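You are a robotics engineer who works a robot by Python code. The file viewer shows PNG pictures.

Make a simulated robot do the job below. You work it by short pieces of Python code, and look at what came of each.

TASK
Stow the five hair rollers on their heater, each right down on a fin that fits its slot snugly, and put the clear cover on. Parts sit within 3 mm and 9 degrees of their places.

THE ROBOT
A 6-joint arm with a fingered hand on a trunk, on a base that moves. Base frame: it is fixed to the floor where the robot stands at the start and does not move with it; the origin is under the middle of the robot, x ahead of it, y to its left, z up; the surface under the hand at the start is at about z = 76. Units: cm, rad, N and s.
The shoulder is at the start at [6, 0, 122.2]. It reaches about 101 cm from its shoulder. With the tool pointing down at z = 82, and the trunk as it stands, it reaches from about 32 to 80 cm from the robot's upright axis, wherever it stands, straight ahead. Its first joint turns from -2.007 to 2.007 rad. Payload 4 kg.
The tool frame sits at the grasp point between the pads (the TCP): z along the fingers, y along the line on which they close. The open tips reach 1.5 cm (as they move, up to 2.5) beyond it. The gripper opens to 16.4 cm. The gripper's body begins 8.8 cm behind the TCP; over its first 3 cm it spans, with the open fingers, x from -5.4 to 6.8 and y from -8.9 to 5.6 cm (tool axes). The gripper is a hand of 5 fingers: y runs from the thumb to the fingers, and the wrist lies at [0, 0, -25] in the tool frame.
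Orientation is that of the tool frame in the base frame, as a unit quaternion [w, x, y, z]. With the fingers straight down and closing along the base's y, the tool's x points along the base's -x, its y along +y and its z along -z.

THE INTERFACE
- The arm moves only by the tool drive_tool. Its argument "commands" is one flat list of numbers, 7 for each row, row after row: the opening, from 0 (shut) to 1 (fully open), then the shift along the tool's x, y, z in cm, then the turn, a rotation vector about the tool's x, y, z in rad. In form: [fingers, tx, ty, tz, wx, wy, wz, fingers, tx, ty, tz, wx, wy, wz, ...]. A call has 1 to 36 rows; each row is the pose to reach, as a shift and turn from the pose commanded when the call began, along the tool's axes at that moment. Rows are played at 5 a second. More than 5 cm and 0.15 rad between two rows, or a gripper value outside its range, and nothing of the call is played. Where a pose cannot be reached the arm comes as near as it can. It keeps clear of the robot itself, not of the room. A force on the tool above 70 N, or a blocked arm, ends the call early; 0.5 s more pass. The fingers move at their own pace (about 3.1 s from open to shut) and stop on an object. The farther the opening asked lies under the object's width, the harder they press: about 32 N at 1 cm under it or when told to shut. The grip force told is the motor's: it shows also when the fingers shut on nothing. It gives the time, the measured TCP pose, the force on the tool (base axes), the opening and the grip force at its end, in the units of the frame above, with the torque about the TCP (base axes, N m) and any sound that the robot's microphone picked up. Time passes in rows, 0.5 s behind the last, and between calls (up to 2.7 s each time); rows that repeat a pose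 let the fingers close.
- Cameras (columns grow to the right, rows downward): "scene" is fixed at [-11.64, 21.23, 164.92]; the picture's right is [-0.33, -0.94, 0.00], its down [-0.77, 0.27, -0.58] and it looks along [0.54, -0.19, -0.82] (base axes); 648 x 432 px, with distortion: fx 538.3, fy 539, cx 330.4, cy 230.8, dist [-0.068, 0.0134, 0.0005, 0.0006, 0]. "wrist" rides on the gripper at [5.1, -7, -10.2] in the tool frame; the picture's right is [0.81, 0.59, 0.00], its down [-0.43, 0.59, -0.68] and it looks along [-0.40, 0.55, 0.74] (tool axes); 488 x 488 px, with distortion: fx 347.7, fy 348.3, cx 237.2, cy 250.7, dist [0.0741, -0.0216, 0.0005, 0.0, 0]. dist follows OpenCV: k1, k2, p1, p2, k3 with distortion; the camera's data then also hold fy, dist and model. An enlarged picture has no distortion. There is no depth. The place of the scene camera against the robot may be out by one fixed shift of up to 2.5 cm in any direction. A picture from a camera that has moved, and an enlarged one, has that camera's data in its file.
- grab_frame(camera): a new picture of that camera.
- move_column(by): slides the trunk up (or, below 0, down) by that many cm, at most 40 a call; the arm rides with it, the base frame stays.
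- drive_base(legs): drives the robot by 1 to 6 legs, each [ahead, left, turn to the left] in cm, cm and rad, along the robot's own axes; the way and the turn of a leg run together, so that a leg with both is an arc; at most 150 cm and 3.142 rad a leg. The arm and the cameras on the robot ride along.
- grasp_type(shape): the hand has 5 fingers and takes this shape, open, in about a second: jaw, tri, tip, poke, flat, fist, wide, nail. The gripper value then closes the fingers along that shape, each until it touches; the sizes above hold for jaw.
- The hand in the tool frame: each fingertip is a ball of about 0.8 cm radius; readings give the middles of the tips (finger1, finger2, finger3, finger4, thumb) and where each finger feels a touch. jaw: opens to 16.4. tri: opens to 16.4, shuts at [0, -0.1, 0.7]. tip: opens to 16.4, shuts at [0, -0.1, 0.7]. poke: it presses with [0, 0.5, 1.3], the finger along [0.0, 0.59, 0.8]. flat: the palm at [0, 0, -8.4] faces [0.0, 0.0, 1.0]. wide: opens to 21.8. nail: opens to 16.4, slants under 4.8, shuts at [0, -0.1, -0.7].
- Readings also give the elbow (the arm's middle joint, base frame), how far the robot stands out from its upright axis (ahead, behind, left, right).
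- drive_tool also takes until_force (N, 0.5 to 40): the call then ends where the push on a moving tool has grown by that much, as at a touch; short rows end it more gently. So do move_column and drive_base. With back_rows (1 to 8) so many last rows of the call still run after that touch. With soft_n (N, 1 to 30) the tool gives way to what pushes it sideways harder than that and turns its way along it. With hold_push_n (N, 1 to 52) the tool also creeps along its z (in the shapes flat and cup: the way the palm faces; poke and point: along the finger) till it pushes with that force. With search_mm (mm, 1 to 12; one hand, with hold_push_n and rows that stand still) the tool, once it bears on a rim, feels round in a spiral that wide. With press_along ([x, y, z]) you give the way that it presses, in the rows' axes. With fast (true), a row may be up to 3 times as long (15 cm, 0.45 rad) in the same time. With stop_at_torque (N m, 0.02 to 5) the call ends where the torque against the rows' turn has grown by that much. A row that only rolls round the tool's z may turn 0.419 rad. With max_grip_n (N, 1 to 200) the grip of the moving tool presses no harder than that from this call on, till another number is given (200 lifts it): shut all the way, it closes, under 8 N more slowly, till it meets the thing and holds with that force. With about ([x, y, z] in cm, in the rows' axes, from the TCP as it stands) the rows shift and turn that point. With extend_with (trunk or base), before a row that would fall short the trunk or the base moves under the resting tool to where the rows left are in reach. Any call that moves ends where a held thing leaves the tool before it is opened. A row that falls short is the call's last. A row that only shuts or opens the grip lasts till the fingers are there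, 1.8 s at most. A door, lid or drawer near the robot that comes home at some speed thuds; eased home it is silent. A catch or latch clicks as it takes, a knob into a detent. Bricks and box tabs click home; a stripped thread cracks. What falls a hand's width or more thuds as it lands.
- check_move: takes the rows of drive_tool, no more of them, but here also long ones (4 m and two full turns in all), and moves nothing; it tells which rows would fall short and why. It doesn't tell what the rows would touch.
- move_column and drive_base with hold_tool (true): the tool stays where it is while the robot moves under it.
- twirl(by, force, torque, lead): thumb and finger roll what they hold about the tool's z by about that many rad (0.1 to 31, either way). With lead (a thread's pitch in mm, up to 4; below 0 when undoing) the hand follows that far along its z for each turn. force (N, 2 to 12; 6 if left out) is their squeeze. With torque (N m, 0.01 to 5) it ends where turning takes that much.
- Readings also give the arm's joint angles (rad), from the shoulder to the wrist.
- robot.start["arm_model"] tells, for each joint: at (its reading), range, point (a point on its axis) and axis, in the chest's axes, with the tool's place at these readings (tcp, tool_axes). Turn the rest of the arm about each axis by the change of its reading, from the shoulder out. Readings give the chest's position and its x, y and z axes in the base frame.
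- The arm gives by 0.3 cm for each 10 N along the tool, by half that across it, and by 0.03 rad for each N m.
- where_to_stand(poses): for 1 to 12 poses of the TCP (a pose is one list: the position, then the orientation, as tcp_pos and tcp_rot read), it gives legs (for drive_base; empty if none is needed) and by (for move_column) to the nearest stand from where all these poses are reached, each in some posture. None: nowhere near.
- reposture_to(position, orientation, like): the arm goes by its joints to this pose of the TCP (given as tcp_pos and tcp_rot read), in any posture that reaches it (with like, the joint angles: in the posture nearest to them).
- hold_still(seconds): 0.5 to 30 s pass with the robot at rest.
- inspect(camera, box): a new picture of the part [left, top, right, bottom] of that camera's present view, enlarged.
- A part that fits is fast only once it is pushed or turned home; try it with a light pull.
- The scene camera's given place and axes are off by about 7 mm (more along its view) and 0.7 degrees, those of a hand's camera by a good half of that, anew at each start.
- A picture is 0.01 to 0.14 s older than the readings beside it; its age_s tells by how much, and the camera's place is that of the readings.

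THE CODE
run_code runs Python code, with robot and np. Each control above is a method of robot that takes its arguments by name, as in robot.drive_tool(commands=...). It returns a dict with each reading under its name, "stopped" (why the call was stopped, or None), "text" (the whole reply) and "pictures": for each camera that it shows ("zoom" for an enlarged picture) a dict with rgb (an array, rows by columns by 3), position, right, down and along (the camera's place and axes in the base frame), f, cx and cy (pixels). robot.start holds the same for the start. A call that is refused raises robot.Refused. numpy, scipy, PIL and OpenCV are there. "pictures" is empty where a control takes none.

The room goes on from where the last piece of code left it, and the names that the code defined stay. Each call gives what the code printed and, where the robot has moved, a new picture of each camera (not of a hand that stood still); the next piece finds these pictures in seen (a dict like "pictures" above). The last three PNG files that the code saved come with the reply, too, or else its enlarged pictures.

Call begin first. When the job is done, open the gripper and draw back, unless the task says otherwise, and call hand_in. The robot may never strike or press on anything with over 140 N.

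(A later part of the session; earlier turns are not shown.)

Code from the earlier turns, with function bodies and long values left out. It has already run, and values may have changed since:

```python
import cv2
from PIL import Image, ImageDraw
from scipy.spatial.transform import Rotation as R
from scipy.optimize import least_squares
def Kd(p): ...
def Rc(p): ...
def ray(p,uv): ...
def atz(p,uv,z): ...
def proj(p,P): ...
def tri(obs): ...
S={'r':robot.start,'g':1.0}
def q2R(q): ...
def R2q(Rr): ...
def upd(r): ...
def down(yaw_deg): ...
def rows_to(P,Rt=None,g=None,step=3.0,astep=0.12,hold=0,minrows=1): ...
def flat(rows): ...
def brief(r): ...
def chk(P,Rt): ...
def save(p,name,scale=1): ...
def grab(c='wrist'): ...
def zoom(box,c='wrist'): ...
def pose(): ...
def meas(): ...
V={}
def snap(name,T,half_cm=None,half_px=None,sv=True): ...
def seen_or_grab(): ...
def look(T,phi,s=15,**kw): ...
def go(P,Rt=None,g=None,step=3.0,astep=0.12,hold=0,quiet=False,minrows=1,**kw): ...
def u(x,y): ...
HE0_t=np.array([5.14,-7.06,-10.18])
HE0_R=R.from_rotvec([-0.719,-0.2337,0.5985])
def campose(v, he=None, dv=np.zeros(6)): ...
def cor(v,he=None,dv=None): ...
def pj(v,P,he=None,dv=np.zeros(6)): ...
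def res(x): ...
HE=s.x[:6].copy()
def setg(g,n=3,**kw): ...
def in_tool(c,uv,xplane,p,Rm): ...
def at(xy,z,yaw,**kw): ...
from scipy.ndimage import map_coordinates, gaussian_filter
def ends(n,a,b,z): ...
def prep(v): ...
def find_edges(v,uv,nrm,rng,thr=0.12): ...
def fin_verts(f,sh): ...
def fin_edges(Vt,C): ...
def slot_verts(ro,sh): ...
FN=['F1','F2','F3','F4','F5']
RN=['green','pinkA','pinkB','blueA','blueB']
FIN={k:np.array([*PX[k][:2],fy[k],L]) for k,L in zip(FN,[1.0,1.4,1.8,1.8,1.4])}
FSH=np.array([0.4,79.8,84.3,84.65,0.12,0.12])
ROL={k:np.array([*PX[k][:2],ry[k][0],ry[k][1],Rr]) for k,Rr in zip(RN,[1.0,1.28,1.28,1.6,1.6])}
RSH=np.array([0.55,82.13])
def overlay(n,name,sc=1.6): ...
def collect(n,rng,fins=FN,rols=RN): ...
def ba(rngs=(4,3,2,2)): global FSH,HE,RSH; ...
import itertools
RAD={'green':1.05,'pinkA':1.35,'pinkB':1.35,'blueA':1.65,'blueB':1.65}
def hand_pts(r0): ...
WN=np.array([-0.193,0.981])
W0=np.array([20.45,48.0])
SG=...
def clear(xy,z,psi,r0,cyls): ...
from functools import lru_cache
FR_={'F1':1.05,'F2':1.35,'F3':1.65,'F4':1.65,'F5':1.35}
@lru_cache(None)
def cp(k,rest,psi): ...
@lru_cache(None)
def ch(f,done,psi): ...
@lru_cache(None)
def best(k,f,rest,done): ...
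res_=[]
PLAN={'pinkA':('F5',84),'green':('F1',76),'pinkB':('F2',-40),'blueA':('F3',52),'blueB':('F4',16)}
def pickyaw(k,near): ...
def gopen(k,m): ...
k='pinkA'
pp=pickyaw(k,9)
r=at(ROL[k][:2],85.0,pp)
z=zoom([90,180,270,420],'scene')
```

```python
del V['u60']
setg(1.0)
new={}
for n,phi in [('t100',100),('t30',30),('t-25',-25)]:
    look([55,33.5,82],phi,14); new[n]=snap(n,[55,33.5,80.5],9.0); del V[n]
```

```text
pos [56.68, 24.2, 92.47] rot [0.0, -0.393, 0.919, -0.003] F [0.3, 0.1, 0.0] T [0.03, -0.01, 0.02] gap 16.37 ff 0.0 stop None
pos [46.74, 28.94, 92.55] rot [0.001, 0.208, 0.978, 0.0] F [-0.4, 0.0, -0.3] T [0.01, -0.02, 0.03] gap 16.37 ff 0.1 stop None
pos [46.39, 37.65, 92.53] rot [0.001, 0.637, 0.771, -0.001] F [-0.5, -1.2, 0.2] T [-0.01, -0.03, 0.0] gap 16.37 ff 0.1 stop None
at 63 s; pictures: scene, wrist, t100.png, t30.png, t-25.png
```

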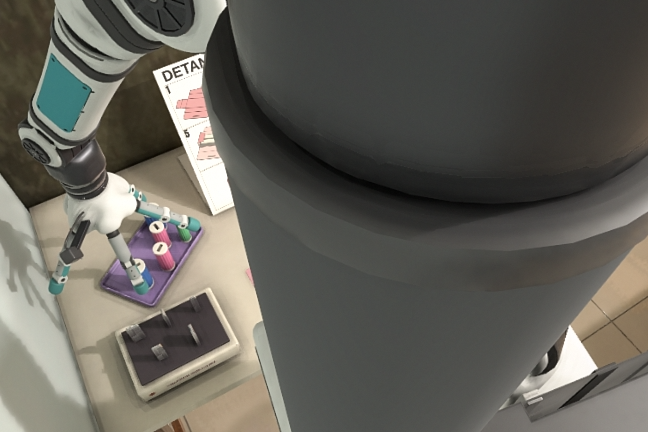

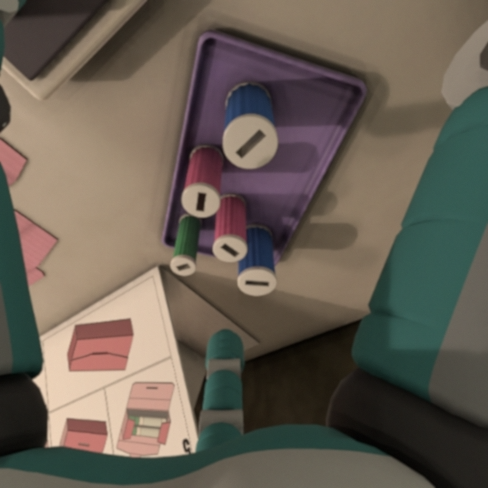

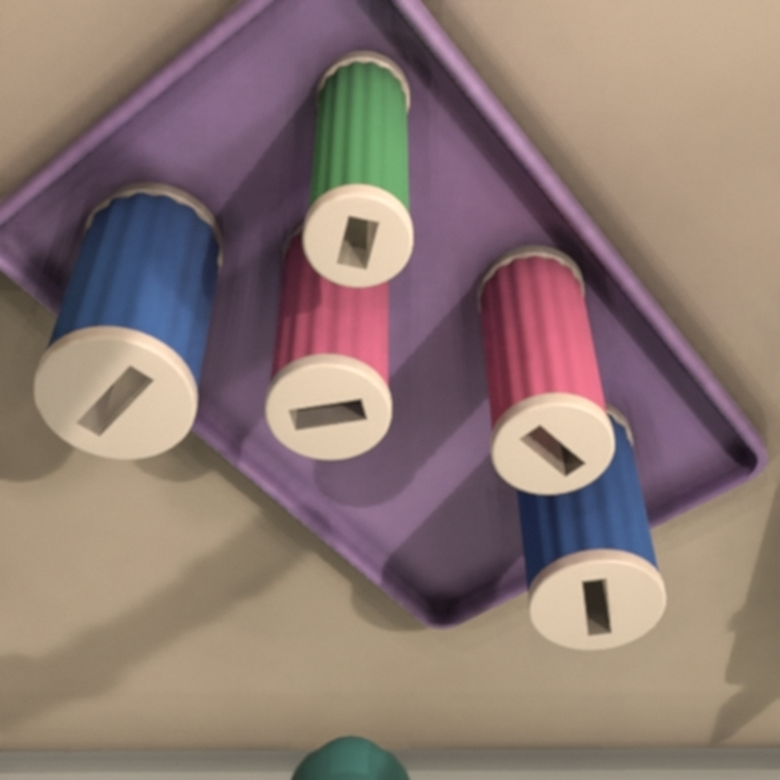

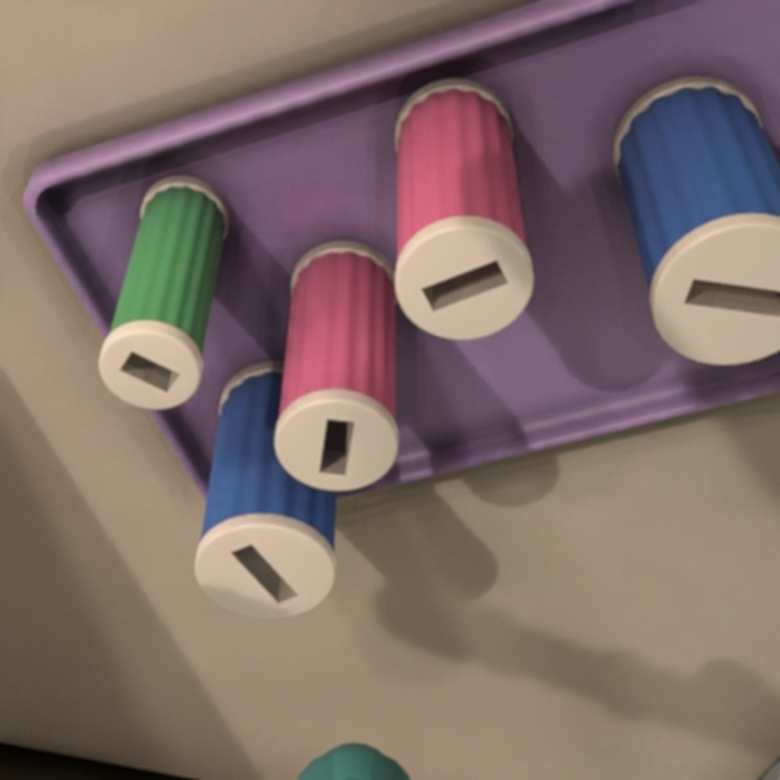

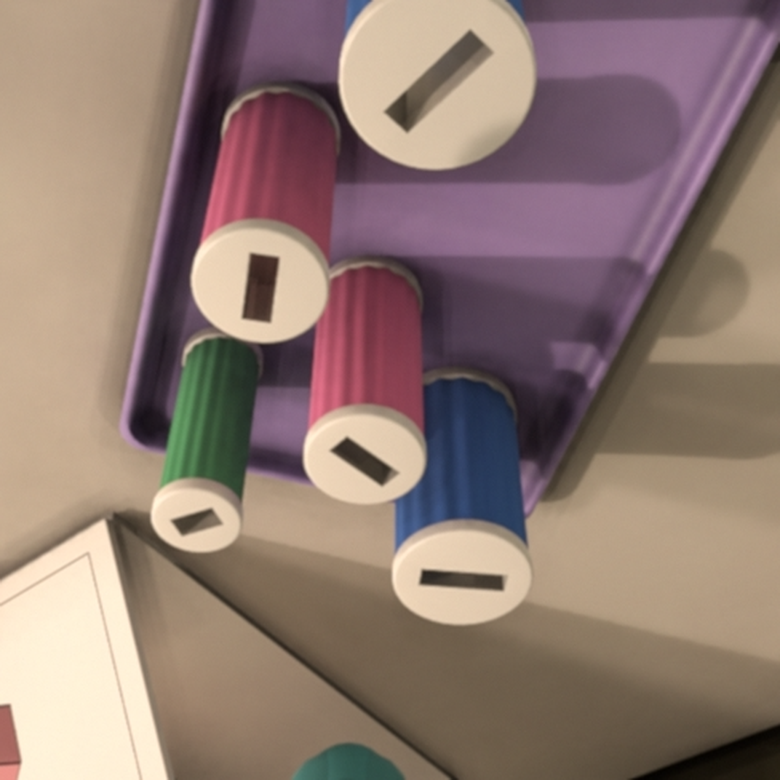

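```python
X,e=tri([(cor(new['t100']),u(328,414)),(cor(new['t30']),u(337,446)),(cor(new['t-25']),u(364,461))]); print(X,e)
ROL['pinkA'][:2]=X[:2]
OLD=set(V); V.update(new)
_collect=collect
def collect(n,rng): return _collect(n,rng,rols=[k for k in RN if not (k=='pinkA' and n in OLD)])
ba((5,3,2))
# roller size: cap radius from the far rim, and length from the near bottom rim
def circ_fit(n,k,z,Rr,side,rng=4,span=60):
    v=V[n]; dv=v['dv']; C=campose(v,HE,dv)[0]; c=ROL[k][:2]; a0=np.arctan2(c[1]-C[1],c[0]-C[0])+(0 if side=='far' else np.pi)
    a=a0+np.radians(np.linspace(-span,span,25)); f=lambda Rr,z,a:np.c_[c[0]+Rr*np.cos(a),c[1]+Rr*np.sin(a),a*0+z]
    uv=pj(v,f(Rr,z,a),HE,dv); t=pj(v,f(Rr,z,a+0.01),HE,dv)-uv; t/=np.linalg.norm(t,axis=1)[:,None]; nr=np.c_[-t[:,1],t[:,0]]
    q,ok=find_edges(v,uv,nr,rng)
    return lambda Rr,z:(((pj(v,f(Rr,z,a),HE,dv)-q)*nr).sum(1))[ok]
for k in RN:
    fs=[circ_fit(n,k,RSH[1],RAD[k],'far',3,85) for n in new]
    s=least_squares(lambda x:np.concatenate([f(x[0],x[1]) for f in fs]),[RAD[k],82.2],loss='cauchy',f_scale=0.5); print(k,'top',s.x)
for k,ns in (('green',['t100','t30','t45','t0']),('pinkB',['t100','t30','t-25','t45']),('blueA',['t100','t90']),('blueB',['t30','t45'])):
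    fs=[circ_fit(n,k,76.5,RAD[k],'near',3,85) for n in ns]
    s=least_squares(lambda x:np.concatenate([f(x[0],x[1]) for f in fs]),[RAD[k],76.3],loss='cauchy',f_scale=0.5); print(k,'bot',s.x)
overlay('t100','a.png')
```

```text
[55.745 33.205 82.166] [array([0.5, 0.9]), array([-2.2,  1.3]), array([ 0.3, -2.1])]
HE [ 0.262  0.588  0.149 -0.002  0.004 -0.001] sd [0.061 0.076 0.208 0.001 0.002 0.002] rms 0.4265189428971873 1570
t0 [ 0.032 -0.03   0.003 -0.001  0.001 -0.001]
t45 [ 0.021 -0.009 -0.064 -0.001 -0.     0.001]
t90 [-0.014 -0.006  0.025 -0.     0.     0.   ]
h150 [ 0.024 -0.055 -0.04   0.    -0.002 -0.   ]
h90 [ 0.004 -0.037  0.05   0.002  0.    -0.001]
h20 [ 0.017  0.046 -0.002  0.002  0.     0.002]
c36 [ 0.05   0.053 -0.059  0.    -0.     0.   ]
c100 [-0.046 -0.005 -0.025  0.    -0.    -0.   ]
c-25 [-0.06  -0.     0.061  0.001  0.001  0.001]
t100 [-0.009  0.027  0.034  0.     0.001  0.   ]
t30 [ 0.007 -0.028  0.036 -0.    -0.001 -0.   ]
t-25 [-0.026  0.043 -0.023  0.     0.001 -0.001]
F1 [37.357 29.484] 101.2270380098134 1.0101547460931364
F2 [36.36  34.723] 11.094940247243105 1.5220135520431113
F3 [35.359 39.955] 100.72644086267786 2.023336860074627
F4 [31.791 30.779] 10.784447905738231 2.0173925263951165
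F5 [30.658 36.705] 100.74428973174318 1.5281653204719252
[ 0.515 80.084 84.304 84.733  0.158  0.167]
green [55.818 28.863] 86.29924196644244 1.0655573481899854
pinkA [55.748 33.213] 21.286553711014438 1.546278172700272
pinkB [50.736 33.372] 144.83129582086747 1.5615852773809242
blueA [60.241 33.67 ] 58.954740523989386 2.0551364923316435
blueB [48.271 38.225] 110.79201481064993 2.0674724273857192
[ 0.559 82.211]
green top [ 1.041 82.178]
pinkA top [ 1.352 82.169]
pinkB top [ 1.344 82.188]
blueA top [ 1.692 82.172]
blueB top [ 1.686 82.189]
green bot [ 0.976 76.481]
pinkB bot [ 1.38  76.653]
blueA bot [ 1.611 76.461]
blueB bot [ 1.617 76.442]
at 63 s; pictures: a.png
```

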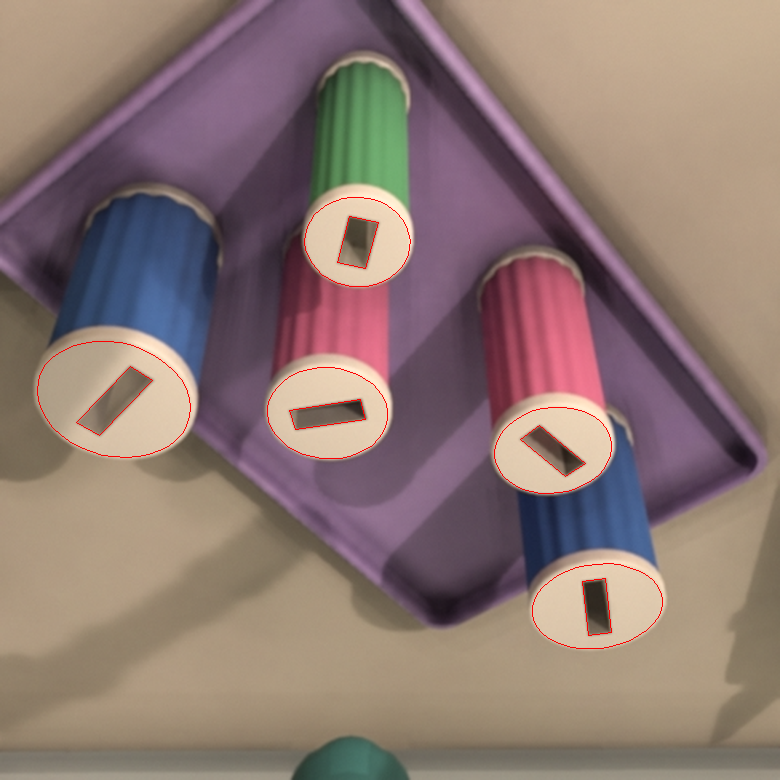

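```python
def replan(left,done,free):
    cp.cache_clear();best.cache_clear();ch.cache_clear()
    out=[]
    for fs in itertools.permutations(free):
        if any(abs(FR_[f]-RAD[k])>0.1 for k,f in zip(left,fs)): continue
        asg=dict(zip(left,fs))
        for od in itertools.permutations(left):
            pl=[(k,asg[k],best(k,asg[k],tuple(sorted(od[i+1:])),tuple(sorted(list(done)+[asg[j] for j in od[:i]])))) for i,k in enumerate(od)]
            out.append((min(p[2][0] for p in pl)+0.1*np.mean([p[2][0] for p in pl]),pl))
    out.sort(key=lambda a:-a[0])
    for a in out[:8]: print(round(a[0],2),[(k,f,tuple(float(x) for x in b)) for k,f,b in a[1]])
replan(RN,[],FN)
```

```text
0.95 [('green', 'F1', (1.08, 84.0, -111.0, 9.63, 1.18)), ('pinkA', 'F5', (0.98, 84.0, 5.0, 1.25, 1.02)), ('pinkB', 'F2', (1.18, -40.0, -86.0, 2.13, 2.45)), ('blueA', 'F3', (1.15, 52.0, 10.0, 1.17, 3.24)), ('blueB', 'F4', (0.85, 16.0, -64.0, 0.89, 2.9))]
0.93 [('green', 'F1', (1.08, 84.0, -111.0, 9.63, 1.18)), ('pinkA', 'F5', (0.98, 84.0, 5.0, 1.25, 1.02)), ('pinkB', 'F2', (1.18, -40.0, -86.0, 2.13, 2.45)), ('blueB', 'F3', (1.17, 52.0, 62.0, 1.17, 4.85)), ('blueA', 'F4', (0.83, 16.0, -116.0, 0.89, 2.68))]
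0.88 [('green', 'F1', (1.08, 84.0, -111.0, 9.63, 1.18)), ('pinkA', 'F5', (0.98, 84.0, 5.0, 1.25, 1.02)), ('pinkB', 'F2', (1.18, -40.0, -86.0, 2.13, 2.45)), ('blueA', 'F4', (0.83, 16.0, -116.0, 0.89, 2.68)), ('blueB', 'F3', (0.78, -24.0, -14.0, 0.78, 6.13))]
0.8 [('green', 'F1', (1.08, 84.0, -111.0, 9.63, 1.18)), ('blueA', 'F4', (1.13, -4.0, -136.0, 3.11, 1.26)), ('pinkA', 'F2', (0.7, -20.0, -10.0, 0.7, 2.15)), ('blueB', 'F3', (1.2, -40.0, -30.0, 1.83, 2.26)), ('pinkB', 'F5', (0.81, 44.0, 88.0, 0.84, 6.65))]
0.79 [('blueA', 'F4', (1.18, -40.0, 8.0, 10.48, 1.26)), ('green', 'F1', (0.76, 76.0, -119.0, 0.92, 0.86)), ('pinkA', 'F2', (0.7, -20.0, -10.0, 0.7, 2.15)), ('blueB', 'F3', (1.2, -40.0, -30.0, 1.83, 2.26)), ('pinkB', 'F5', (0.81, 44.0, 88.0, 0.84, 6.65))]
0.79 [('green', 'F1', (1.08, 84.0, -111.0, 9.63, 1.18)), ('blueA', 'F4', (1.13, -4.0, -136.0, 3.11, 1.26)), ('pinkA', 'F2', (0.7, -20.0, -10.0, 0.7, 2.15)), ('pinkB', 'F5', (0.77, 44.0, -92.0, 0.84, 2.17)), ('blueB', 'F3', (0.78, -24.0, -14.0, 0.78, 6.13))]
0.78 [('blueA', 'F4', (1.18, -40.0, 8.0, 10.48, 1.26)), ('green', 'F1', (0.76, 76.0, -119.0, 0.92, 0.86)), ('pinkA', 'F2', (0.7, -20.0, -10.0, 0.7, 2.15)), ('pinkB', 'F5', (0.77, 44.0, -92.0, 0.84, 2.17)), ('blueB', 'F3', (0.78, -24.0, -14.0, 0.78, 6.13))]
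0.78 [('green', 'F1', (1.08, 84.0, -111.0, 9.63, 1.18)), ('blueA', 'F4', (1.13, -4.0, -136.0, 3.11, 1.26)), ('pinkA', 'F5', (1.16, 84.0, 5.0, 1.25, 1.38)), ('pinkB', 'F2', (0.68, -20.0, -66.0, 0.7, 1.96)), ('blueB', 'F3', (0.78, -24.0, -14.0, 0.78, 6.13))]
at 63 s; pictures: none, as the robot has not moved
```

```python
RAD.update({'green':1.05,'pinkA':1.36,'pinkB':1.36,'blueA':1.69,'blueB':1.69})
RLEN=5.85
PLAN={'green':('F1',-96),'pinkA':('F5',84),'pinkB':('F2',-40),'blueA':('F3',52),'blueB':('F4',16)}
def rol_curves(k,Cl,L=None):
    # curves in the roller's own frame (origin top centre, z up, x along slot); Cl camera in this frame
    L=L or RLEN; Rr=RAD[k]; sl,sw=ROL[k][3]/2,RSH[0]/2; cur=[]
    c=np.array([[sl,sw,0],[-sl,sw,0],[-sl,-sw,0],[sl,-sw,0]])
    for i in range(4):
        A,B=c[i],c[(i+1)%4]; t=np.linspace(.15,.85,10 if i%2==0 else 4)[:,None]; cur.append(('slot',A*(1-t)+B*t,np.tile((B-A)/np.linalg.norm(B-A),(len(t),1))))
    a0=np.arctan2(Cl[1],Cl[0])
    def arc(nm,a,r_,z): cur.append((nm,np.c_[r_*np.cos(a),r_*np.sin(a),a*0+z],np.c_[-np.sin(a),np.cos(a),a*0]))
    arc('top',a0+np.pi+np.radians(np.linspace(-80,80,24)),Rr-0.02,0)
    arc('bot',a0+np.radians(np.linspace(-75,75,24)),Rr,-L)
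    return cur
def fit_rol(v,k,P0,R0,rngs=(10,6,3,2),free_tilt=True,name=None,use=('slot','top','bot'),L=None,zsd=1.0):
    c=cor(v); c['dist']=np.zeros(5); C=c['position']; x=np.zeros(6); dv=v.get('dv',np.zeros(6))
    T=lambda x:(P0+x[:3],R.from_rotvec(x[3:])*R0)
    for rng in rngs:
        P,Rm=T(x); cur=[cu for cu in rol_curves(k,Rm.inv().apply(C-P),L) if cu[0] in use]
        Pl=np.concatenate([cu[1] for cu in cur]); Tl=np.concatenate([cu[2] for cu in cur]); lab=np.concatenate([[cu[0]]*len(cu[1]) for cu in cur])
        uv=pj(v,P+Rm.apply(Pl),HE,dv); t=pj(v,P+Rm.apply(Pl+0.01*Tl),HE,dv)-uv; t/=np.linalg.norm(t,axis=1)[:,None]; nr=np.c_[-t[:,1],t[:,0]]
        q,ok=find_edges(v,uv,nr,rng,0.08)
        if k=='green':
            tl=v['teal']; v['teal']=np.zeros_like(tl); q,ok2=find_edges(v,uv,nr,rng,0.08); v['teal']=tl; ok=np.where(lab=='bot',ok2,ok)
        def res(x):
            P,Rm=T(x); rr=((pj(v,P+Rm.apply(Pl[ok]),HE,dv)-q[ok])*nr[ok]).sum(1); sc_=max(0.7,rng/4)
            return np.r_[np.sign(rr)*np.sqrt(2*sc_**2*np.log1p(rr**2/sc_**2/2)),x[:2]/1.0,x[2]/zsd,x[3:5]/(0.1 if free_tilt else 1e-4),x[5]/0.3]
        s=least_squares(res,x,x_scale='jac'); x=s.x
    P,Rm=T(x)
    rr=((pj(v,P+Rm.apply(Pl),HE,dv)-q)*nr).sum(1)
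    print(' fit',k,{l:(int((ok&(lab==l)).sum()),round(float(np.sqrt(np.mean(rr[ok&(lab==l)]**2))),2)) for l in use if (ok&(lab==l)).any()})
    if name:
        sc=1.6; im=Image.fromarray(np.asarray(v['rgb']).astype(np.uint8)); im=im.resize((int(im.width*sc),int(im.height*sc)),Image.LANCZOS); d=ImageDraw.Draw(im)
        for cu in rol_curves(k,Rm.inv().apply(C-P),L): d.line([tuple((a+.5)*sc-.5) for a in pj(v,P+Rm.apply(cu[1]),HE,dv)],fill=(255,0,0))
        for a in q[ok]: a=(a+.5)*sc-.5; d.ellipse([a[0]-1,a[1]-1,a[0]+1,a[1]+1],fill=(255,255,0))
        im.save(name)
    return P,Rm
def tool_of(v):  # tool pose consistent with this picture's camera data
    Rn=R.from_matrix(Rc(v)); Rt=Rn*HE0_R.inv(); dv=v.get('dv',np.zeros(6))
    return np.array(v['position'])-Rt.apply(HE0_t)+dv[:3],R.from_rotvec(dv[3:])*Rt
def shot(T,half_cm):
    z=snap('_',T,half_cm,sv=False); del V['_']; return z
def yawof(Rm): e=Rm.apply([1,0,0]); return np.degrees(np.arctan2(e[1],e[0]))
def stand(k): return np.array([*ROL[k][:2],RSH[1]]),R.from_euler('z',ROL[k][2])
def hover(k,near):
    pp=pickyaw(k,near); print('pick yaw',pp)
    go([*ROL[k][:2],92],down(pp),g=gopen(k,0.6),quiet=True)
    r=at(ROL[k][:2],85.0,pp)
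    v=shot([*ROL[k][:2],80],4.5); P,Rm=fit_rol(v,k,*stand(k),free_tilt=False,name='a.png',zsd=0.1)
    print('roller',P,yawof(Rm),'model',ROL[k][:2],np.degrees(ROL[k][2]),'tool by cam',tool_of(v)[0]); return v,P,Rm
go([50,33,93],down(-100),quiet=True)
v,P,Rm=hover('green',-111)
```

```text
pick yaw -110.92779604337096
pos [55.81, 29.15, 85.02] rot [0.003, 0.824, 0.566, 0.0] F [0.6, 0.3, 0.2] T [0.02, 0.03, -0.03] gap 3.99 ff 3.9 stop None
 fit green {'slot': (27, 1.29), 'top': (21, 0.93), 'bot': (19, 1.26)}
roller [55.848 28.845 82.111] 85.91027150799792 model [55.818 28.863] 86.29924196644244 tool by cam [55.893 29.05  85.099]
at 67 s; pictures: scene, wrist, a.png
```

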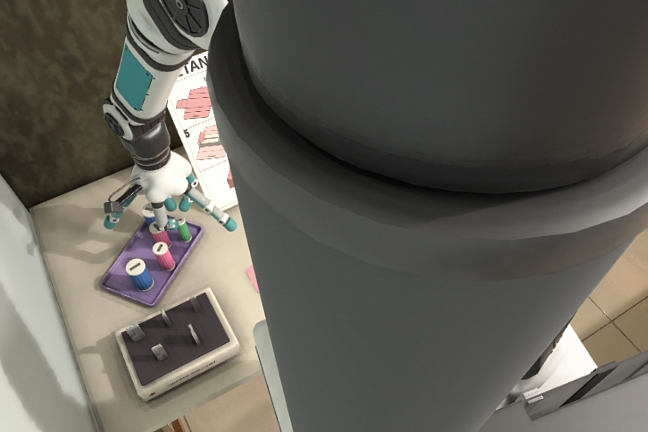

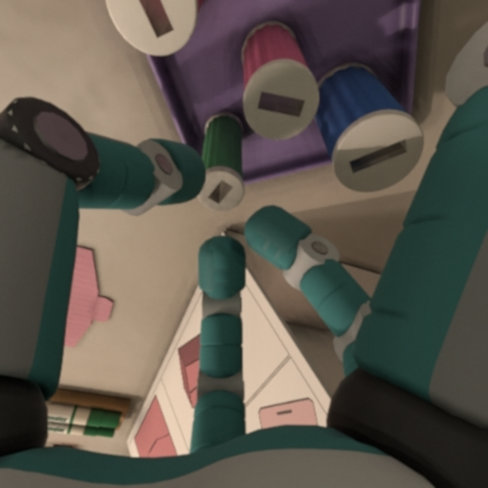

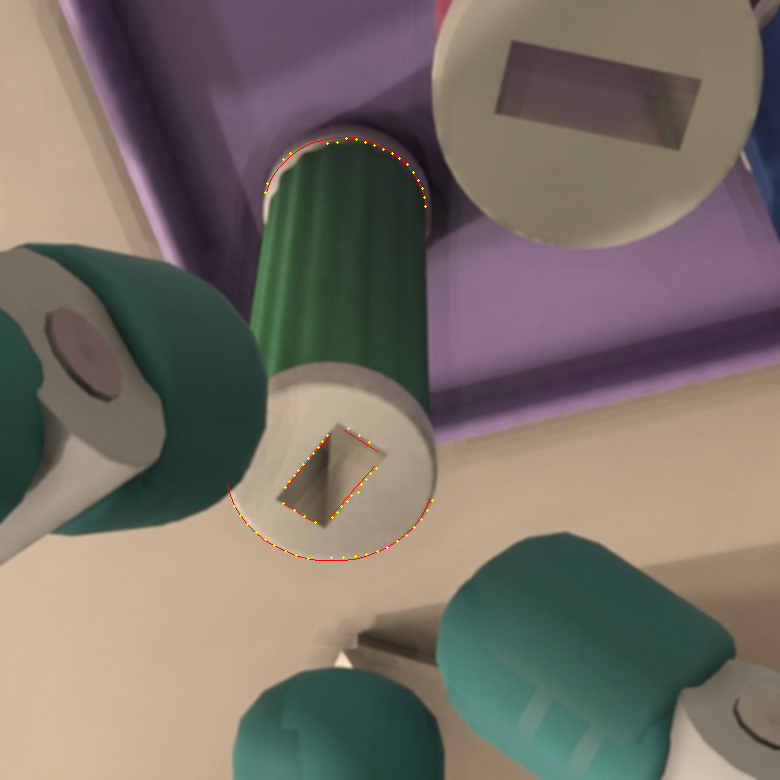

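```python
def centre_and_descend(k,v,P,z=81.95):
    tp,_=tool_of(v); p,Rc_=pose(); d=P[:2]-tp[:2]; print('corr',d)
    go([*(p[:2]+d),p[2]],Rc_,hold=2,quiet=True)
    r=go([*(p[:2]+d),z],Rc_,step=0.8,hold=2,until_force=4); print(r['fingertips'])
    v=shot([*ROL[k][:2],80],4.5); P,Rm=fit_rol(v,k,*stand(k),free_tilt=False,name='a.png',zsd=0.1,use=('slot','top'))
    tp,tR=tool_of(v); print('roller in tool',tR.inv().apply(P-tp),'yaw',yawof(Rm),'tool',tp); return v
vpre=centre_and_descend('green',v,P)
print(S['r']['text'])
```

```text
corr [-0.045 -0.204]
pos [55.83, 28.78, 82.02] rot [0.003, 0.824, 0.566, 0.0] F [0.0, 0.1, 0.3] T [-0.02, 0.0, 0.0] gap 3.36 ff 0.0 stop None
[[11.21, -3.65, -1.05], [1.43, 1.94, 0.69], [-1.56, 1.97, 0.58], [-11.21, -3.75, -1.05], [0.03, -2.56, 0.59]]
 fit green {'slot': (28, 0.64), 'top': (9, 0.7)}
roller in tool [ 0.218 -0.176 -0.311] yaw 86.59862302696632 tool [55.793 28.703 81.963]
clock: 69.5
tcp_pos: [55.83, 28.78, 82.02]
tcp_rot: [0.003, 0.824, 0.566, 0.0]
ft_force: [0.0, 0.1, 0.3]
mean force: [0.05, 0.25, -0.02]
ft_torque: [-0.02, 0.0, 0.0]
finger_gap: 3.36
finger_force: 0.0
shape: tri
fingertips: [[11.21, -3.65, -1.05], [1.43, 1.94, 0.69], [-1.56, 1.97, 0.58], [-11.21, -3.75, -1.05], [0.03, -2.56, 0.59]]
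joint angles: [-0.525, 0.981, 0.0, 1.567, -0.01, 0.59, 0.902]
elbow: [33.22, 15.83, 138.3]
joints allow a turn about the tool's z of: [2.094, -3.84]
trunk travel left (down, up): [-75.0, 24.0]
robot x, y, heading: [0.18, 0.31, -0.001]
stands out: [62.5, 30.8, 41.8, 30.8]
chest position: [0.15, 0.2, 122.18]
chest axes: [[1.0, 0.0, -0.0017], [0.0, 1.0, -0.0021], [0.0017, 0.0021, 1.0]]
at 70 s; pictures: scene, wrist, a.png
```

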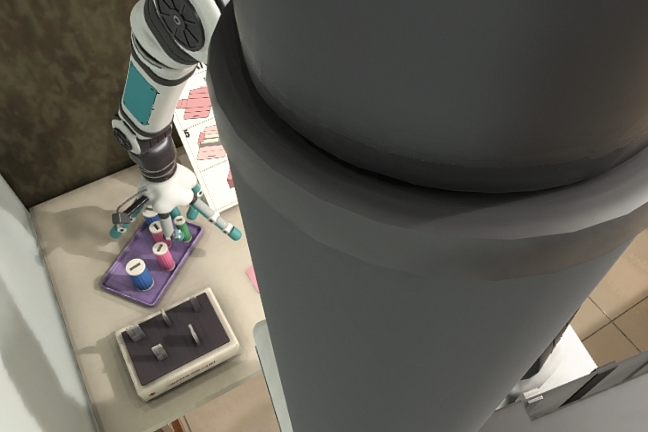

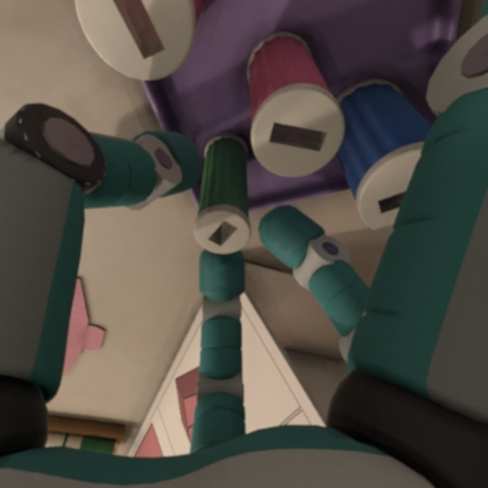

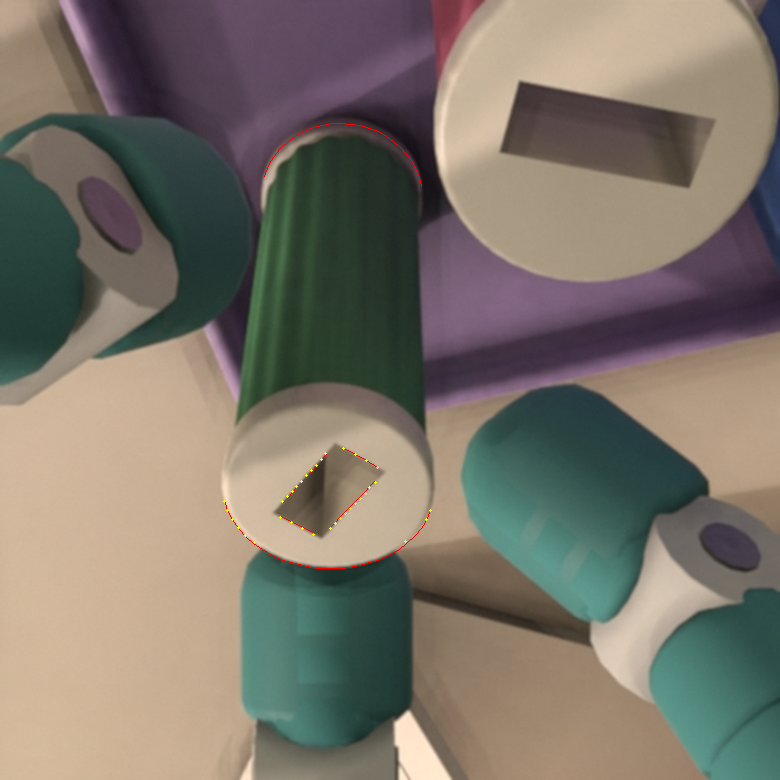

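```python
def nudge_tool(dx,dy,dz=0):
    p,Rm=pose(); return go(p+Rm.apply([dx,dy,dz]),Rm,hold=2,quiet=True)
def touches(r): print([l for l in r['text'].split('\n') if any(w in l for w in ('touch','feel','sound','mean'))])
def close(k,F=10):
    g0=S['g']; g1=(2*RAD[k]-1.2)/16.1
    rows=[[g,0,0,0,0,0,0] for g in np.linspace(g0,max(g1,0),8)]+[[0,0,0,0,0,0,0]]*4
    S['g']=0; r=upd(robot.drive_tool(commands=flat(rows),max_grip_n=F)); brief(r); print(r['fingertips']); touches(r)
    if r['stopped']: S['cmd']=None
    return r
def held(k,name='a.png',use=('slot','top','bot'),init=None):
    p,Rm=meas(); v=shot(p+Rm.apply([0,0,2.2]),4.2); tp,tR=tool_of(v)
    t0,R0=init or H['pose']
    P,Rr=fit_rol(v,k,tp+tR.apply(t0),tR*R0,name=name,use=use,rngs=(8,5,3,2),zsd=0.15)
    t=tR.inv().apply(P-tp); Rl=tR.inv()*Rr; b=t+Rl.apply([0,0,-RLEN])
    print(' top in tool',t,'bottom in tool',b,'slot dir',Rl.apply([1,0,0]),'world yaw',yawof(Rr),'axis',Rr.apply([0,0,1]))
    H['pose']=(t,Rl); H['v']=v; return v
H={}
nudge_tool(0.15,-0.12)
r=close('green')
H['pose']=(np.array([0,0,-0.3]),pose()[1].inv()*stand('green')[1])
v=held('green')
```

```text
pos [55.82, 28.95, 82.07] rot [0.003, 0.824, 0.566, 0.0] F [0.2, -0.2, -0.4] T [0.03, 0.01, 0.02] gap 2.45 ff 10.0 stop None
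[[8.86, -2.98, 0.48], [0.9, 1.23, 0.44], [-1.04, 1.33, 0.53], [-8.93, -2.77, 0.45], [0.04, -1.78, 0.55]]
['mean force: [0.01, -0.06, -0.06]', 'touch: [-, [0.55, 0.76, 0.5], [-0.71, 0.84, 0.57], -, [-0.07, -1.06, 0.5]]']
 fit green {'slot': (14, 0.45), 'top': (3, 1.67), 'bot': (24, 1.07)}
 top in tool [ 0.04  -0.058 -0.429] bottom in tool [ 0.018 -0.043  5.421] slot dir [ 0.959 -0.284  0.004] world yaw 85.35180504468501 axis [-0.003  0.01   1.   ]
at 73 s; pictures: scene, wrist, a.png
```

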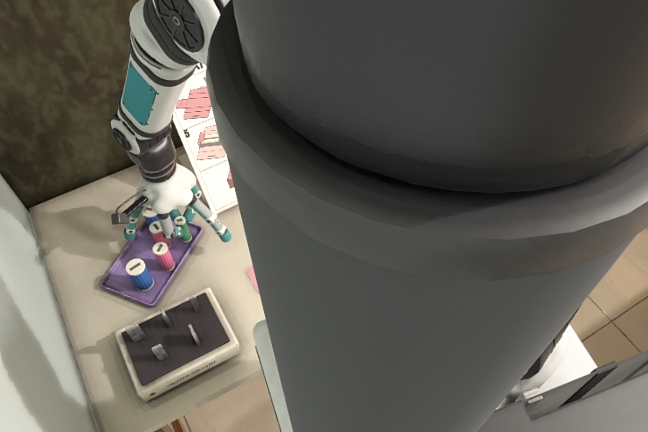

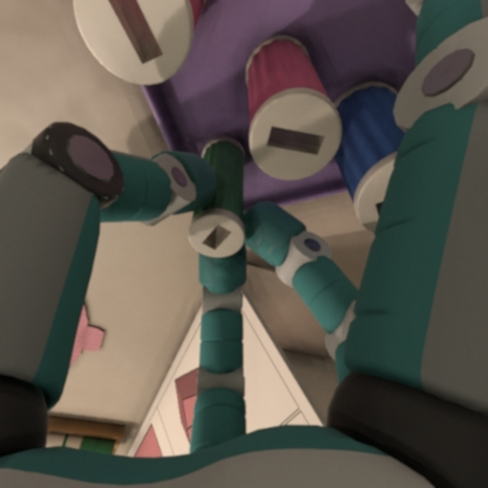

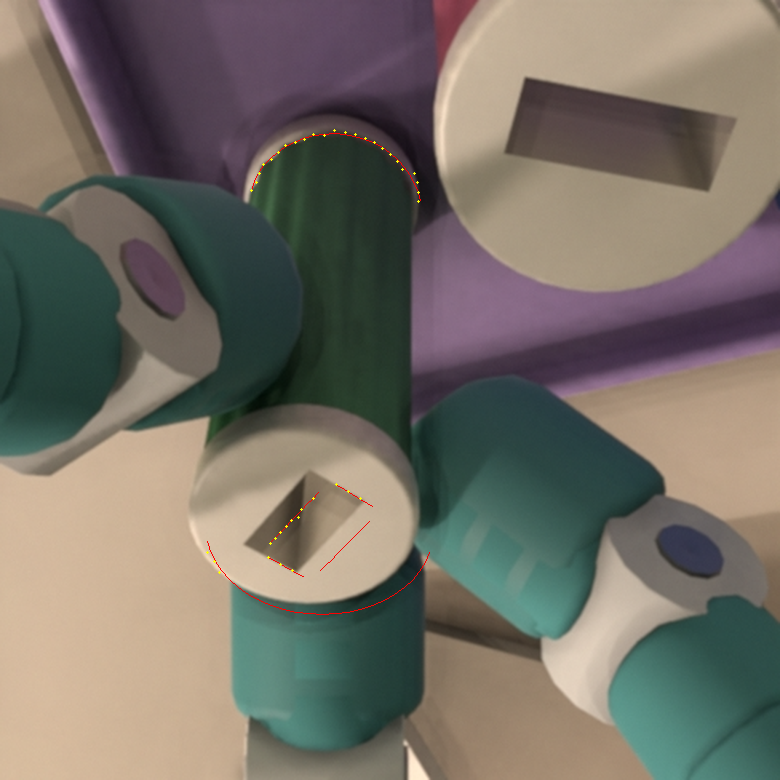

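```python
p,Rm=pose()
r=go([p[0],p[1],84],Rm,step=0.7,quiet=True); r=go([p[0],p[1],94],Rm,step=2,hold=2); print(r['fingertips']); touches(r)
def edge_score(v,uv,nr):
    lg=prep(v); f=lambda xy:np.stack([map_coordinates(lg[...,i],[xy[...,1],xy[...,0]],order=1,mode='nearest') for i in range(3)],-1)
    return f(uv+1.5*nr)-f(uv-1.5*nr)
def coarse(v,k,P,Rm,span=30):
    # image shift that puts the slot (dark inside) and the far rim on edges
    dv=v.get('dv',np.zeros(6)); C=campose(v,HE,dv)[0]
    cur=[cu for cu in rol_curves(k,Rm.inv().apply(C-P)) if cu[0]!='bot']
    Pl=np.concatenate([cu[1] for cu in cur]); Tl=np.concatenate([cu[2] for cu in cur]); lab=np.concatenate([[cu[0]]*len(cu[1]) for cu in cur])
    uv=pj(v,P+Rm.apply(Pl),HE,dv); t=pj(v,P+Rm.apply(Pl+0.01*Tl),HE,dv)-uv; t/=np.linalg.norm(t,axis=1)[:,None]; nr=np.c_[-t[:,1],t[:,0]]
    c0=pj(v,P,HE,dv)[0]; nr*=np.sign(((uv-c0)*nr).sum(1))[:,None]
    g=np.arange(-span,span+1,1.5); D=np.stack(np.meshgrid(g,g),-1).reshape(-1,2)
    e=edge_score(v,uv[None]+D[:,None],nr[None])
    sc=np.where(lab=='slot',np.clip(e.mean(-1),-1,1),np.clip(np.linalg.norm(e,axis=-1),0,1)).sum(1)
    d=D[sc.argmax()]; o=ray(dict(cor(v),dist=np.zeros(5)),c0+d); return C+o*(P[2]-C[2])/o[2]
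def fit_rol(v,k,P0,R0,rngs=(4,3,2),free_tilt=True,name=None,use=('slot','top','bot'),zsd=1.0,bot=None):
    dv=v.get('dv',np.zeros(6)); C=campose(v,HE,dv)[0]; prep(v); v['teal'][:]=False
    P0=coarse(v,k,P0,R0); x=np.zeros(6); bot=bot or (RAD[k],5.7)
    T=lambda x:(P0+x[:3],R.from_rotvec(x[3:])*R0)
    def curves(P,Rm):
        cur=[cu for cu in rol_curves(k,Rm.inv().apply(C-P),bot[1]) if cu[0] in use]
        return [(a,b*np.array([bot[0]/RAD[k]]*2+[1]) if a=='bot' else b,c_) for a,b,c_ in cur]
    for it,rng in enumerate(((4,4) if 'bot' in use else ())+tuple(rngs)):
        P,Rm=T(x); cur=curves(P,Rm)
        Pl=np.concatenate([cu[1] for cu in cur]); Tl=np.concatenate([cu[2] for cu in cur]); lab=np.concatenate([[cu[0]]*len(cu[1]) for cu in cur])
        uv=pj(v,P+Rm.apply(Pl),HE,dv); t=pj(v,P+Rm.apply(Pl+0.01*Tl),HE,dv)-uv; t/=np.linalg.norm(t,axis=1)[:,None]; nr=np.c_[-t[:,1],t[:,0]]
        q,ok=find_edges(v,uv,nr,rng,0.08)
        if 'bot' in use:
            b=lab=='bot'; q[b],ok[b]=body_edge(v,k,uv[b],nr[b],pj(v,P+Rm.apply([0,0,-bot[1]]),HE,dv)[0],(25,12,8,6,6)[it])
        def res(x):
            P,Rm=T(x); rr=((pj(v,P+Rm.apply(Pl[ok]),HE,dv)-q[ok])*nr[ok]).sum(1); sc_=np.where(lab[ok]=='bot',(8,4,2,1.5,1.5)[it],0.8)
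            return np.r_[np.sign(rr)*np.sqrt(2*sc_**2*np.log1p(rr**2/sc_**2/2))*np.where(lab[ok]=='bot',0.6,1),x[:2]/1.0,x[2]/zsd,x[3:5]/(0.1 if free_tilt else 1e-4),x[5]/0.3]
        s=least_squares(res,x,x_scale='jac'); x=s.x
    P,Rm=T(x)
    rr=((pj(v,P+Rm.apply(Pl),HE,dv)-q)*nr).sum(1)
    print(' fit',k,{l:(int((ok&(lab==l)).sum()),round(float(np.sqrt(np.mean(rr[ok&(lab==l)]**2))),2)) for l in use if (ok&(lab==l)).any()})
    if name:
        sc=1.6; im=Image.fromarray(np.asarray(v['rgb']).astype(np.uint8)); im=im.resize((int(im.width*sc),int(im.height*sc)),Image.LANCZOS); d=ImageDraw.Draw(im)
        for cu in curves(P,Rm): d.line([tuple((a+.5)*sc-.5) for a in pj(v,P+Rm.apply(cu[1]),HE,dv)],fill=(255,0,0))
        for a in q[ok]: a=(a+.5)*sc-.5; d.ellipse([a[0]-1,a[1]-1,a[0]+1,a[1]+1],fill=(255,255,0))
        im.save(name)
    return P,Rm
def colmap(v,k):
    im=gaussian_filter(np.asarray(v['rgb']).astype(float),(0.8,0.8,0))+3; r_,g_,b_=im[...,0],im[...,1],im[...,2]; s_=r_+g_+b_
    return {'g':(2*g_-r_-b_)/s_,'p':(r_-g_)/s_*1.5,'b':(b_-r_)/s_}[k[0]]
def body_edge(v,k,uv,nr,cen,rng):
    cm=colmap(v,k); nr=nr*np.sign(((uv-cen)*nr).sum(1))[:,None]; t=np.arange(-rng-2,rng+2.01,0.25)
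    xy=uv[:,None]+t[None,:,None]*nr[:,None]; pr=map_coordinates(cm,[xy[...,1],xy[...,0]],order=1,mode='nearest')
    g=pr[:,:-16]-pr[:,16:]; tt=t[8:-8]; i=g.argmax(1); ar=np.arange(len(i))
    return uv+tt[i][:,None]*nr,(g[ar,i]>0.05)&(i>0)&(i<len(tt)-1)
def cal_bot(v,k,P,Rm):
    dv=v.get('dv',np.zeros(6)); C=campose(v,HE,dv)[0]
    cu=[c_ for c_ in rol_curves(k,Rm.inv().apply(C-P),5.7) if c_[0]=='bot'][0]
    uv=pj(v,P+Rm.apply(cu[1]),HE,dv); t=pj(v,P+Rm.apply(cu[1]+0.01*cu[2]),HE,dv)-uv; t/=np.linalg.norm(t,axis=1)[:,None]; nr=np.c_[-t[:,1],t[:,0]]
    q,ok=body_edge(v,k,uv,nr,pj(v,P+Rm.apply([0,0,-5.7]),HE,dv)[0],14)
    f=lambda x:(((pj(v,P+Rm.apply(cu[1]*[x[0]/RAD[k],x[0]/RAD[k],x[1]/5.7]+x[2]*cu[2][12]),HE,dv)-q)*nr).sum(1))[ok]
    s=least_squares(f,[RAD[k],5.7,0],loss='cauchy',f_scale=1.5); print(' bottom edge r,L,side',s.x,ok.sum()); return tuple(s.x[:2])
Pp,Rp=fit_rol(vpre,'green',*stand('green'),free_tilt=False,use=('slot','top'),zsd=0.05); print(Pp)
H['bot']=cal_bot(vpre,'green',Pp,Rp); tp,tR=tool_of(vpre); H['z']=tR.inv().apply(Pp-tp)[2]; print(H['z'])
def held(k,name='a.png',use=('slot','top','bot'),v=None):
    p,Rm=meas()
    if v is None: v=shot(p+Rm.apply([0,0,2.2]),4.2)
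    tp,tR=tool_of(v); t0,R0=H['pose']
    P,Rr=fit_rol(v,k,tp+tR.apply(t0),tR*R0,name=name,use=use,zsd=0.1,bot=H['bot'])
    t=tR.inv().apply(P-tp); Rl=tR.inv()*Rr; b=t+Rl.apply([0,0,-RLEN])
    print(' top in tool',t,'bottom in tool',b,'world yaw',round(yawof(Rr),1),'axis',Rr.apply([0,0,1]))
    H['pose']=(t,Rl); H['v']=v; return v
H['pose']=(np.array([0,0,H['z']]),pose()[1].inv()*stand('green')[1])
held('green',v=H['v'],name='b.png')
v=held('green')
```

```text
pos [55.84, 29.0, 94.2] rot [0.003, 0.824, 0.566, 0.0] F [-0.4, 0.3, 0.3] T [-0.02, 0.0, 0.01] gap 2.45 ff 10.0 stop None
[[8.86, -2.98, 0.48], [0.9, 1.23, 0.44], [-1.04, 1.33, 0.53], [-8.93, -2.77, 0.45], [0.04, -1.78, 0.55]]
['mean force: [-0.56, -0.07, 0.22]', 'touch: [-, [0.53, 0.75, 0.43], [-0.77, 0.74, 0.51], -, [-0.05, -1.11, 0.55]]']
 fit green {'slot': (28, 0.75), 'top': (23, 0.57)}
[55.723 28.94  82.224]
 bottom edge r,L,side [ 0.95   5.717 -0.017] 24
-0.2626480906103995
 fit green {'slot': (28, 0.93), 'top': (24, 0.23), 'bot': (24, 0.77)}
 top in tool [-0.048 -0.195 -0.355] bottom in tool [ 0.06  -0.148  5.494] world yaw 86.9 axis [-0.017 -0.009  1.   ]
 fit green {'slot': (28, 0.7), 'top': (24, 0.42), 'bot': (24, 0.61)}
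 top in tool [-0.041 -0.199 -0.367] bottom in tool [ 0.073 -0.161  5.482] world yaw 86.9 axis [-0.015 -0.011  1.   ]
at 76 s; pictures: scene, wrist, b.png, a.png
```

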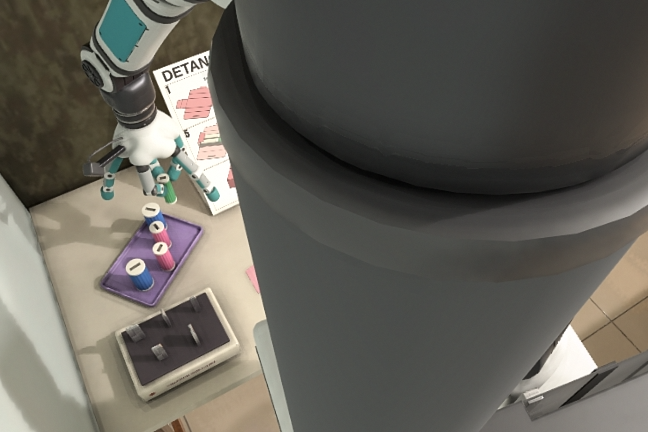

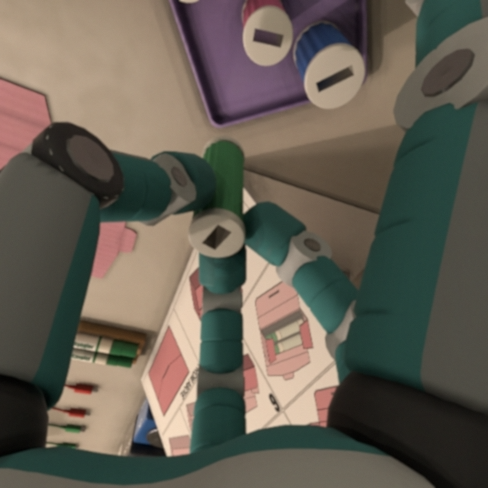

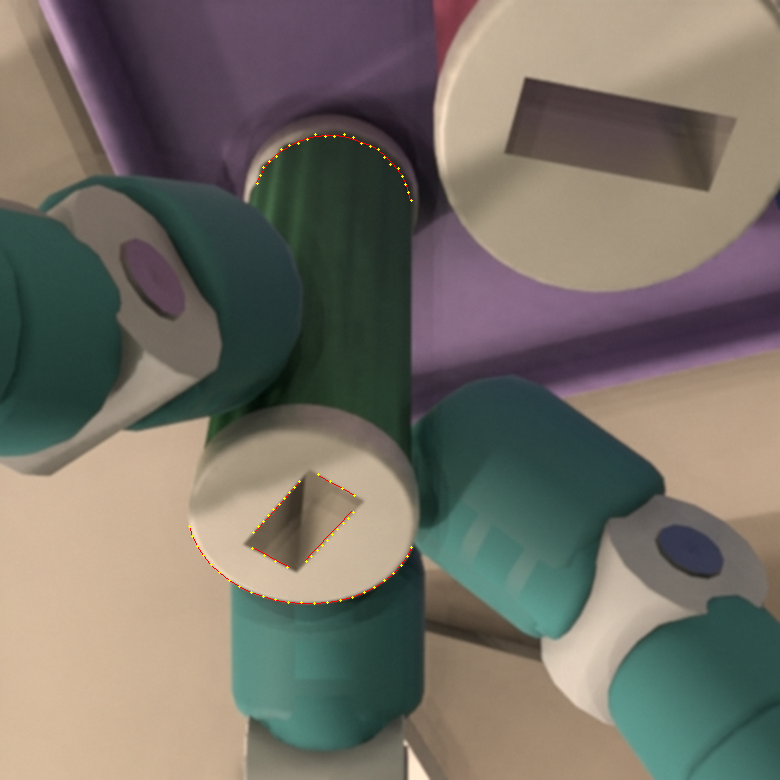

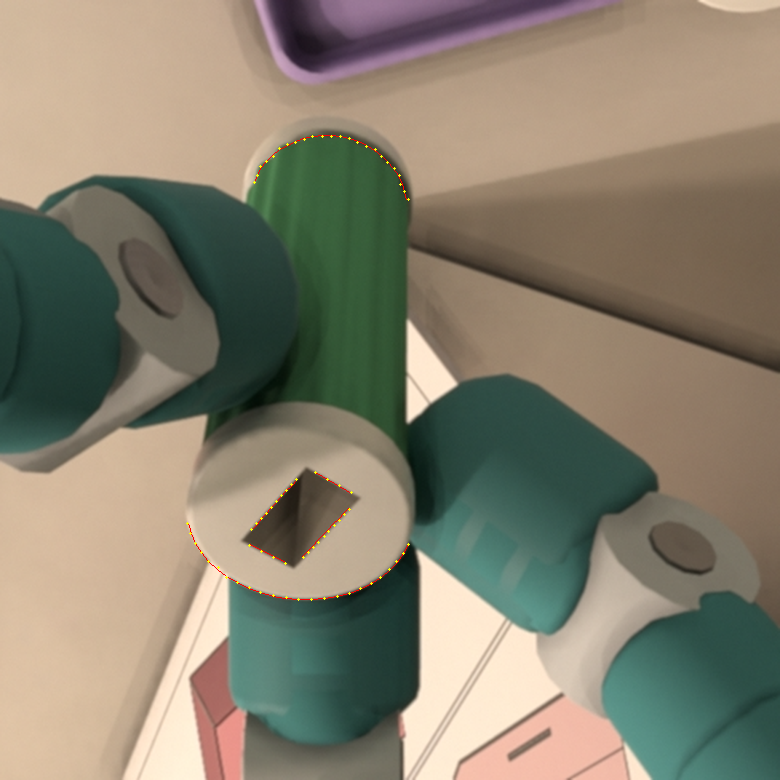

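```python
def target_tool(f,zb,near):
    # tool pose that puts the held roller upright, its bottom at height zb over fin f
    t,Rl=H['pose']; best_=None
    for m in range(-3,3):
        Rt=R.from_euler('z',FIN[f][2]+m*np.pi)*Rl.inv()
        e=(Rt*down(near).inv()).magnitude()
        if best_ is None or e<best_[0]: best_=(e,Rt)
    Rt=best_[1]; b=t+Rl.apply([0,0,-RLEN])
    return np.array([*FIN[f][:2],zb])-Rt.apply(b),Rt
def fit_heater(v,fins,occ=(),rngs=(6,4,3,2),name='b.png'):
    # occ: list of (top centre, rotation, radius, length) of cylinders hiding the fins
    v['dv']=np.zeros(6); v.pop('lg',None); prep(v); dv=np.zeros(6)
    mask=v['teal'].astype(np.uint8)
    for P,Rm,Rr,L in occ:
        a=np.linspace(0,2*np.pi,30); c=np.c_[(Rr+.08)*np.cos(a),(Rr+.08)*np.sin(a),a*0]
        uv=pj(v,P+Rm.apply(np.r_[c,c+[0,0,-L-0.15]]),HE,dv); cv2.fillConvexPoly(mask,cv2.convexHull(uv.astype(np.int32)),1)
    v['teal']=mask>0
    for rng in rngs:
        C=campose(v,HE,dv)[0]; Ps=[];Ts=[]
        for k in fins:
            Vt=fin_verts(FIN[k],FSH)
            for e,cn in fin_edges(Vt,C):
                if cn!=1: continue
                A,B=Vt[list(e)]; L=np.linalg.norm(np.diff(pj(v,[A,B],HE,dv),axis=0))
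                if L<6: continue
                ts=np.linspace(min(.4,3/L+0.05),1-min(.4,3/L+0.05),int(np.clip(L/5,2,10)))[:,None]; Ps.append(A*(1-ts)+B*ts); Ts.append(np.tile((B-A)/np.linalg.norm(B-A),(len(ts),1)))
        Ps=np.concatenate(Ps);Ts=np.concatenate(Ts)
        uv=pj(v,Ps,HE,dv); t=pj(v,Ps+0.01*Ts,HE,dv)-uv; t/=np.linalg.norm(t,axis=1)[:,None]; nr=np.c_[-t[:,1],t[:,0]]
        q,ok=find_edges(v,uv,nr,rng,0.1); sc_=max(0.7,rng/3)
        def res(x):
            rr=((pj(v,Ps[ok],HE,x)-q[ok])*nr[ok]).sum(1)
            return np.r_[np.sign(rr)*np.sqrt(2*sc_**2*np.log1p(rr**2/sc_**2/2))/1.2,x[:2]/0.15,x[2]/0.08,x[3:]/0.002]
        s=least_squares(res,dv,x_scale='jac'); dv=s.x
    v['dv']=dv; rr=((pj(v,Ps[ok],HE,dv)-q[ok])*nr[ok]).sum(1); print(' heater fit n',ok.sum(),'med',np.median(abs(rr)).round(2),'dv',dv)
    if name:
        sc=1.6; im=Image.fromarray(np.asarray(v['rgb']).astype(np.uint8)); im=im.resize((int(im.width*sc),int(im.height*sc)),Image.LANCZOS); d=ImageDraw.Draw(im)
        for k in fins:
            Vt=fin_verts(FIN[k],FSH)
            for e,cn in fin_edges(Vt,C):
                if cn==1: d.line([tuple((a+.5)*sc-.5) for a in pj(v,Vt[list(e)],HE,dv)],fill=(0,255,0))
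        for a in q[ok]: a=(a+.5)*sc-.5; d.ellipse([a[0]-1,a[1]-1,a[0]+1,a[1]+1],fill=(255,255,0))
        im.save(name)
    return v
DONE={}
def align_err(k,f,half=7.5):
    p,Rm=meas(); v=shot([*FIN[f][:2],83.5],half); tp,tR=tool_of(v); t,Rl=H['pose']
    occ=[(tp+tR.apply(t),tR*Rl,RAD[k],RLEN)]+[(np.array([*FIN[j][:2],86.0]),R.identity(),RAD[DONE[j]],RLEN) for j in DONE]
    fit_heater(v,[j for j in FN if j not in DONE],occ); tp,tR=tool_of(v)
    b=tp+tR.apply(t+Rl.apply([0,0,-RLEN])); e=FIN[f][:2]-b[:2]; ey=(np.degrees(FIN[f][2])-yawof(tR*Rl)+90)%180-90
    print(' bottom at',b,'to go',e,'yaw to go',round(ey,2),'axis',(tR*Rl).apply([0,0,1])); return e,ey,b
def carry(k,f,near,via=None):
    P,Rt=target_tool(f,88.2,near); p,R0=pose()
    y0=yawof(R0*down(0).inv()); 
    if abs(near-y0)>150: go([46,31,95],down((y0+near)/2),quiet=True)
    go([P[0],P[1],max(P[2],94.5)],Rt,quiet=True); r=go(P,Rt,hold=3); touches(r)
    held(k); return align_err(k,f)
e,ey,b=carry('green','F1',84)
```

```text
pos [37.11, 29.49, 93.91] rot [0.01, -0.663, 0.748, 0.002] F [0.2, 0.1, 0.2] T [-0.03, 0.0, 0.01] gap 2.38 ff 10.2 stop None
['mean force: [0.12, 0.02, -0.17]', 'touch: [-, [0.52, 0.87, 0.46], [-0.71, 0.8, 0.55], -, [-0.14, -1.08, 0.49]]']
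 fit green {'slot': (28, 0.87), 'top': (24, 0.52), 'bot': (24, 0.82)}
 top in tool [-0.092 -0.181 -0.338] bottom in tool [ 0.162 -0.229  5.506] world yaw -79.6 axis [-0.016  0.029  0.999]
 heater fit n 94 med 0.29 dv [ 0.018 -0.004 -0.038  0.001 -0.001 -0.001]
 bottom at [37.404 29.366 88.289] to go [-0.047  0.118] yaw to go 0.91 axis [-0.017  0.028  0.999]
at 84 s; pictures: scene, wrist, a.png, b.png
```

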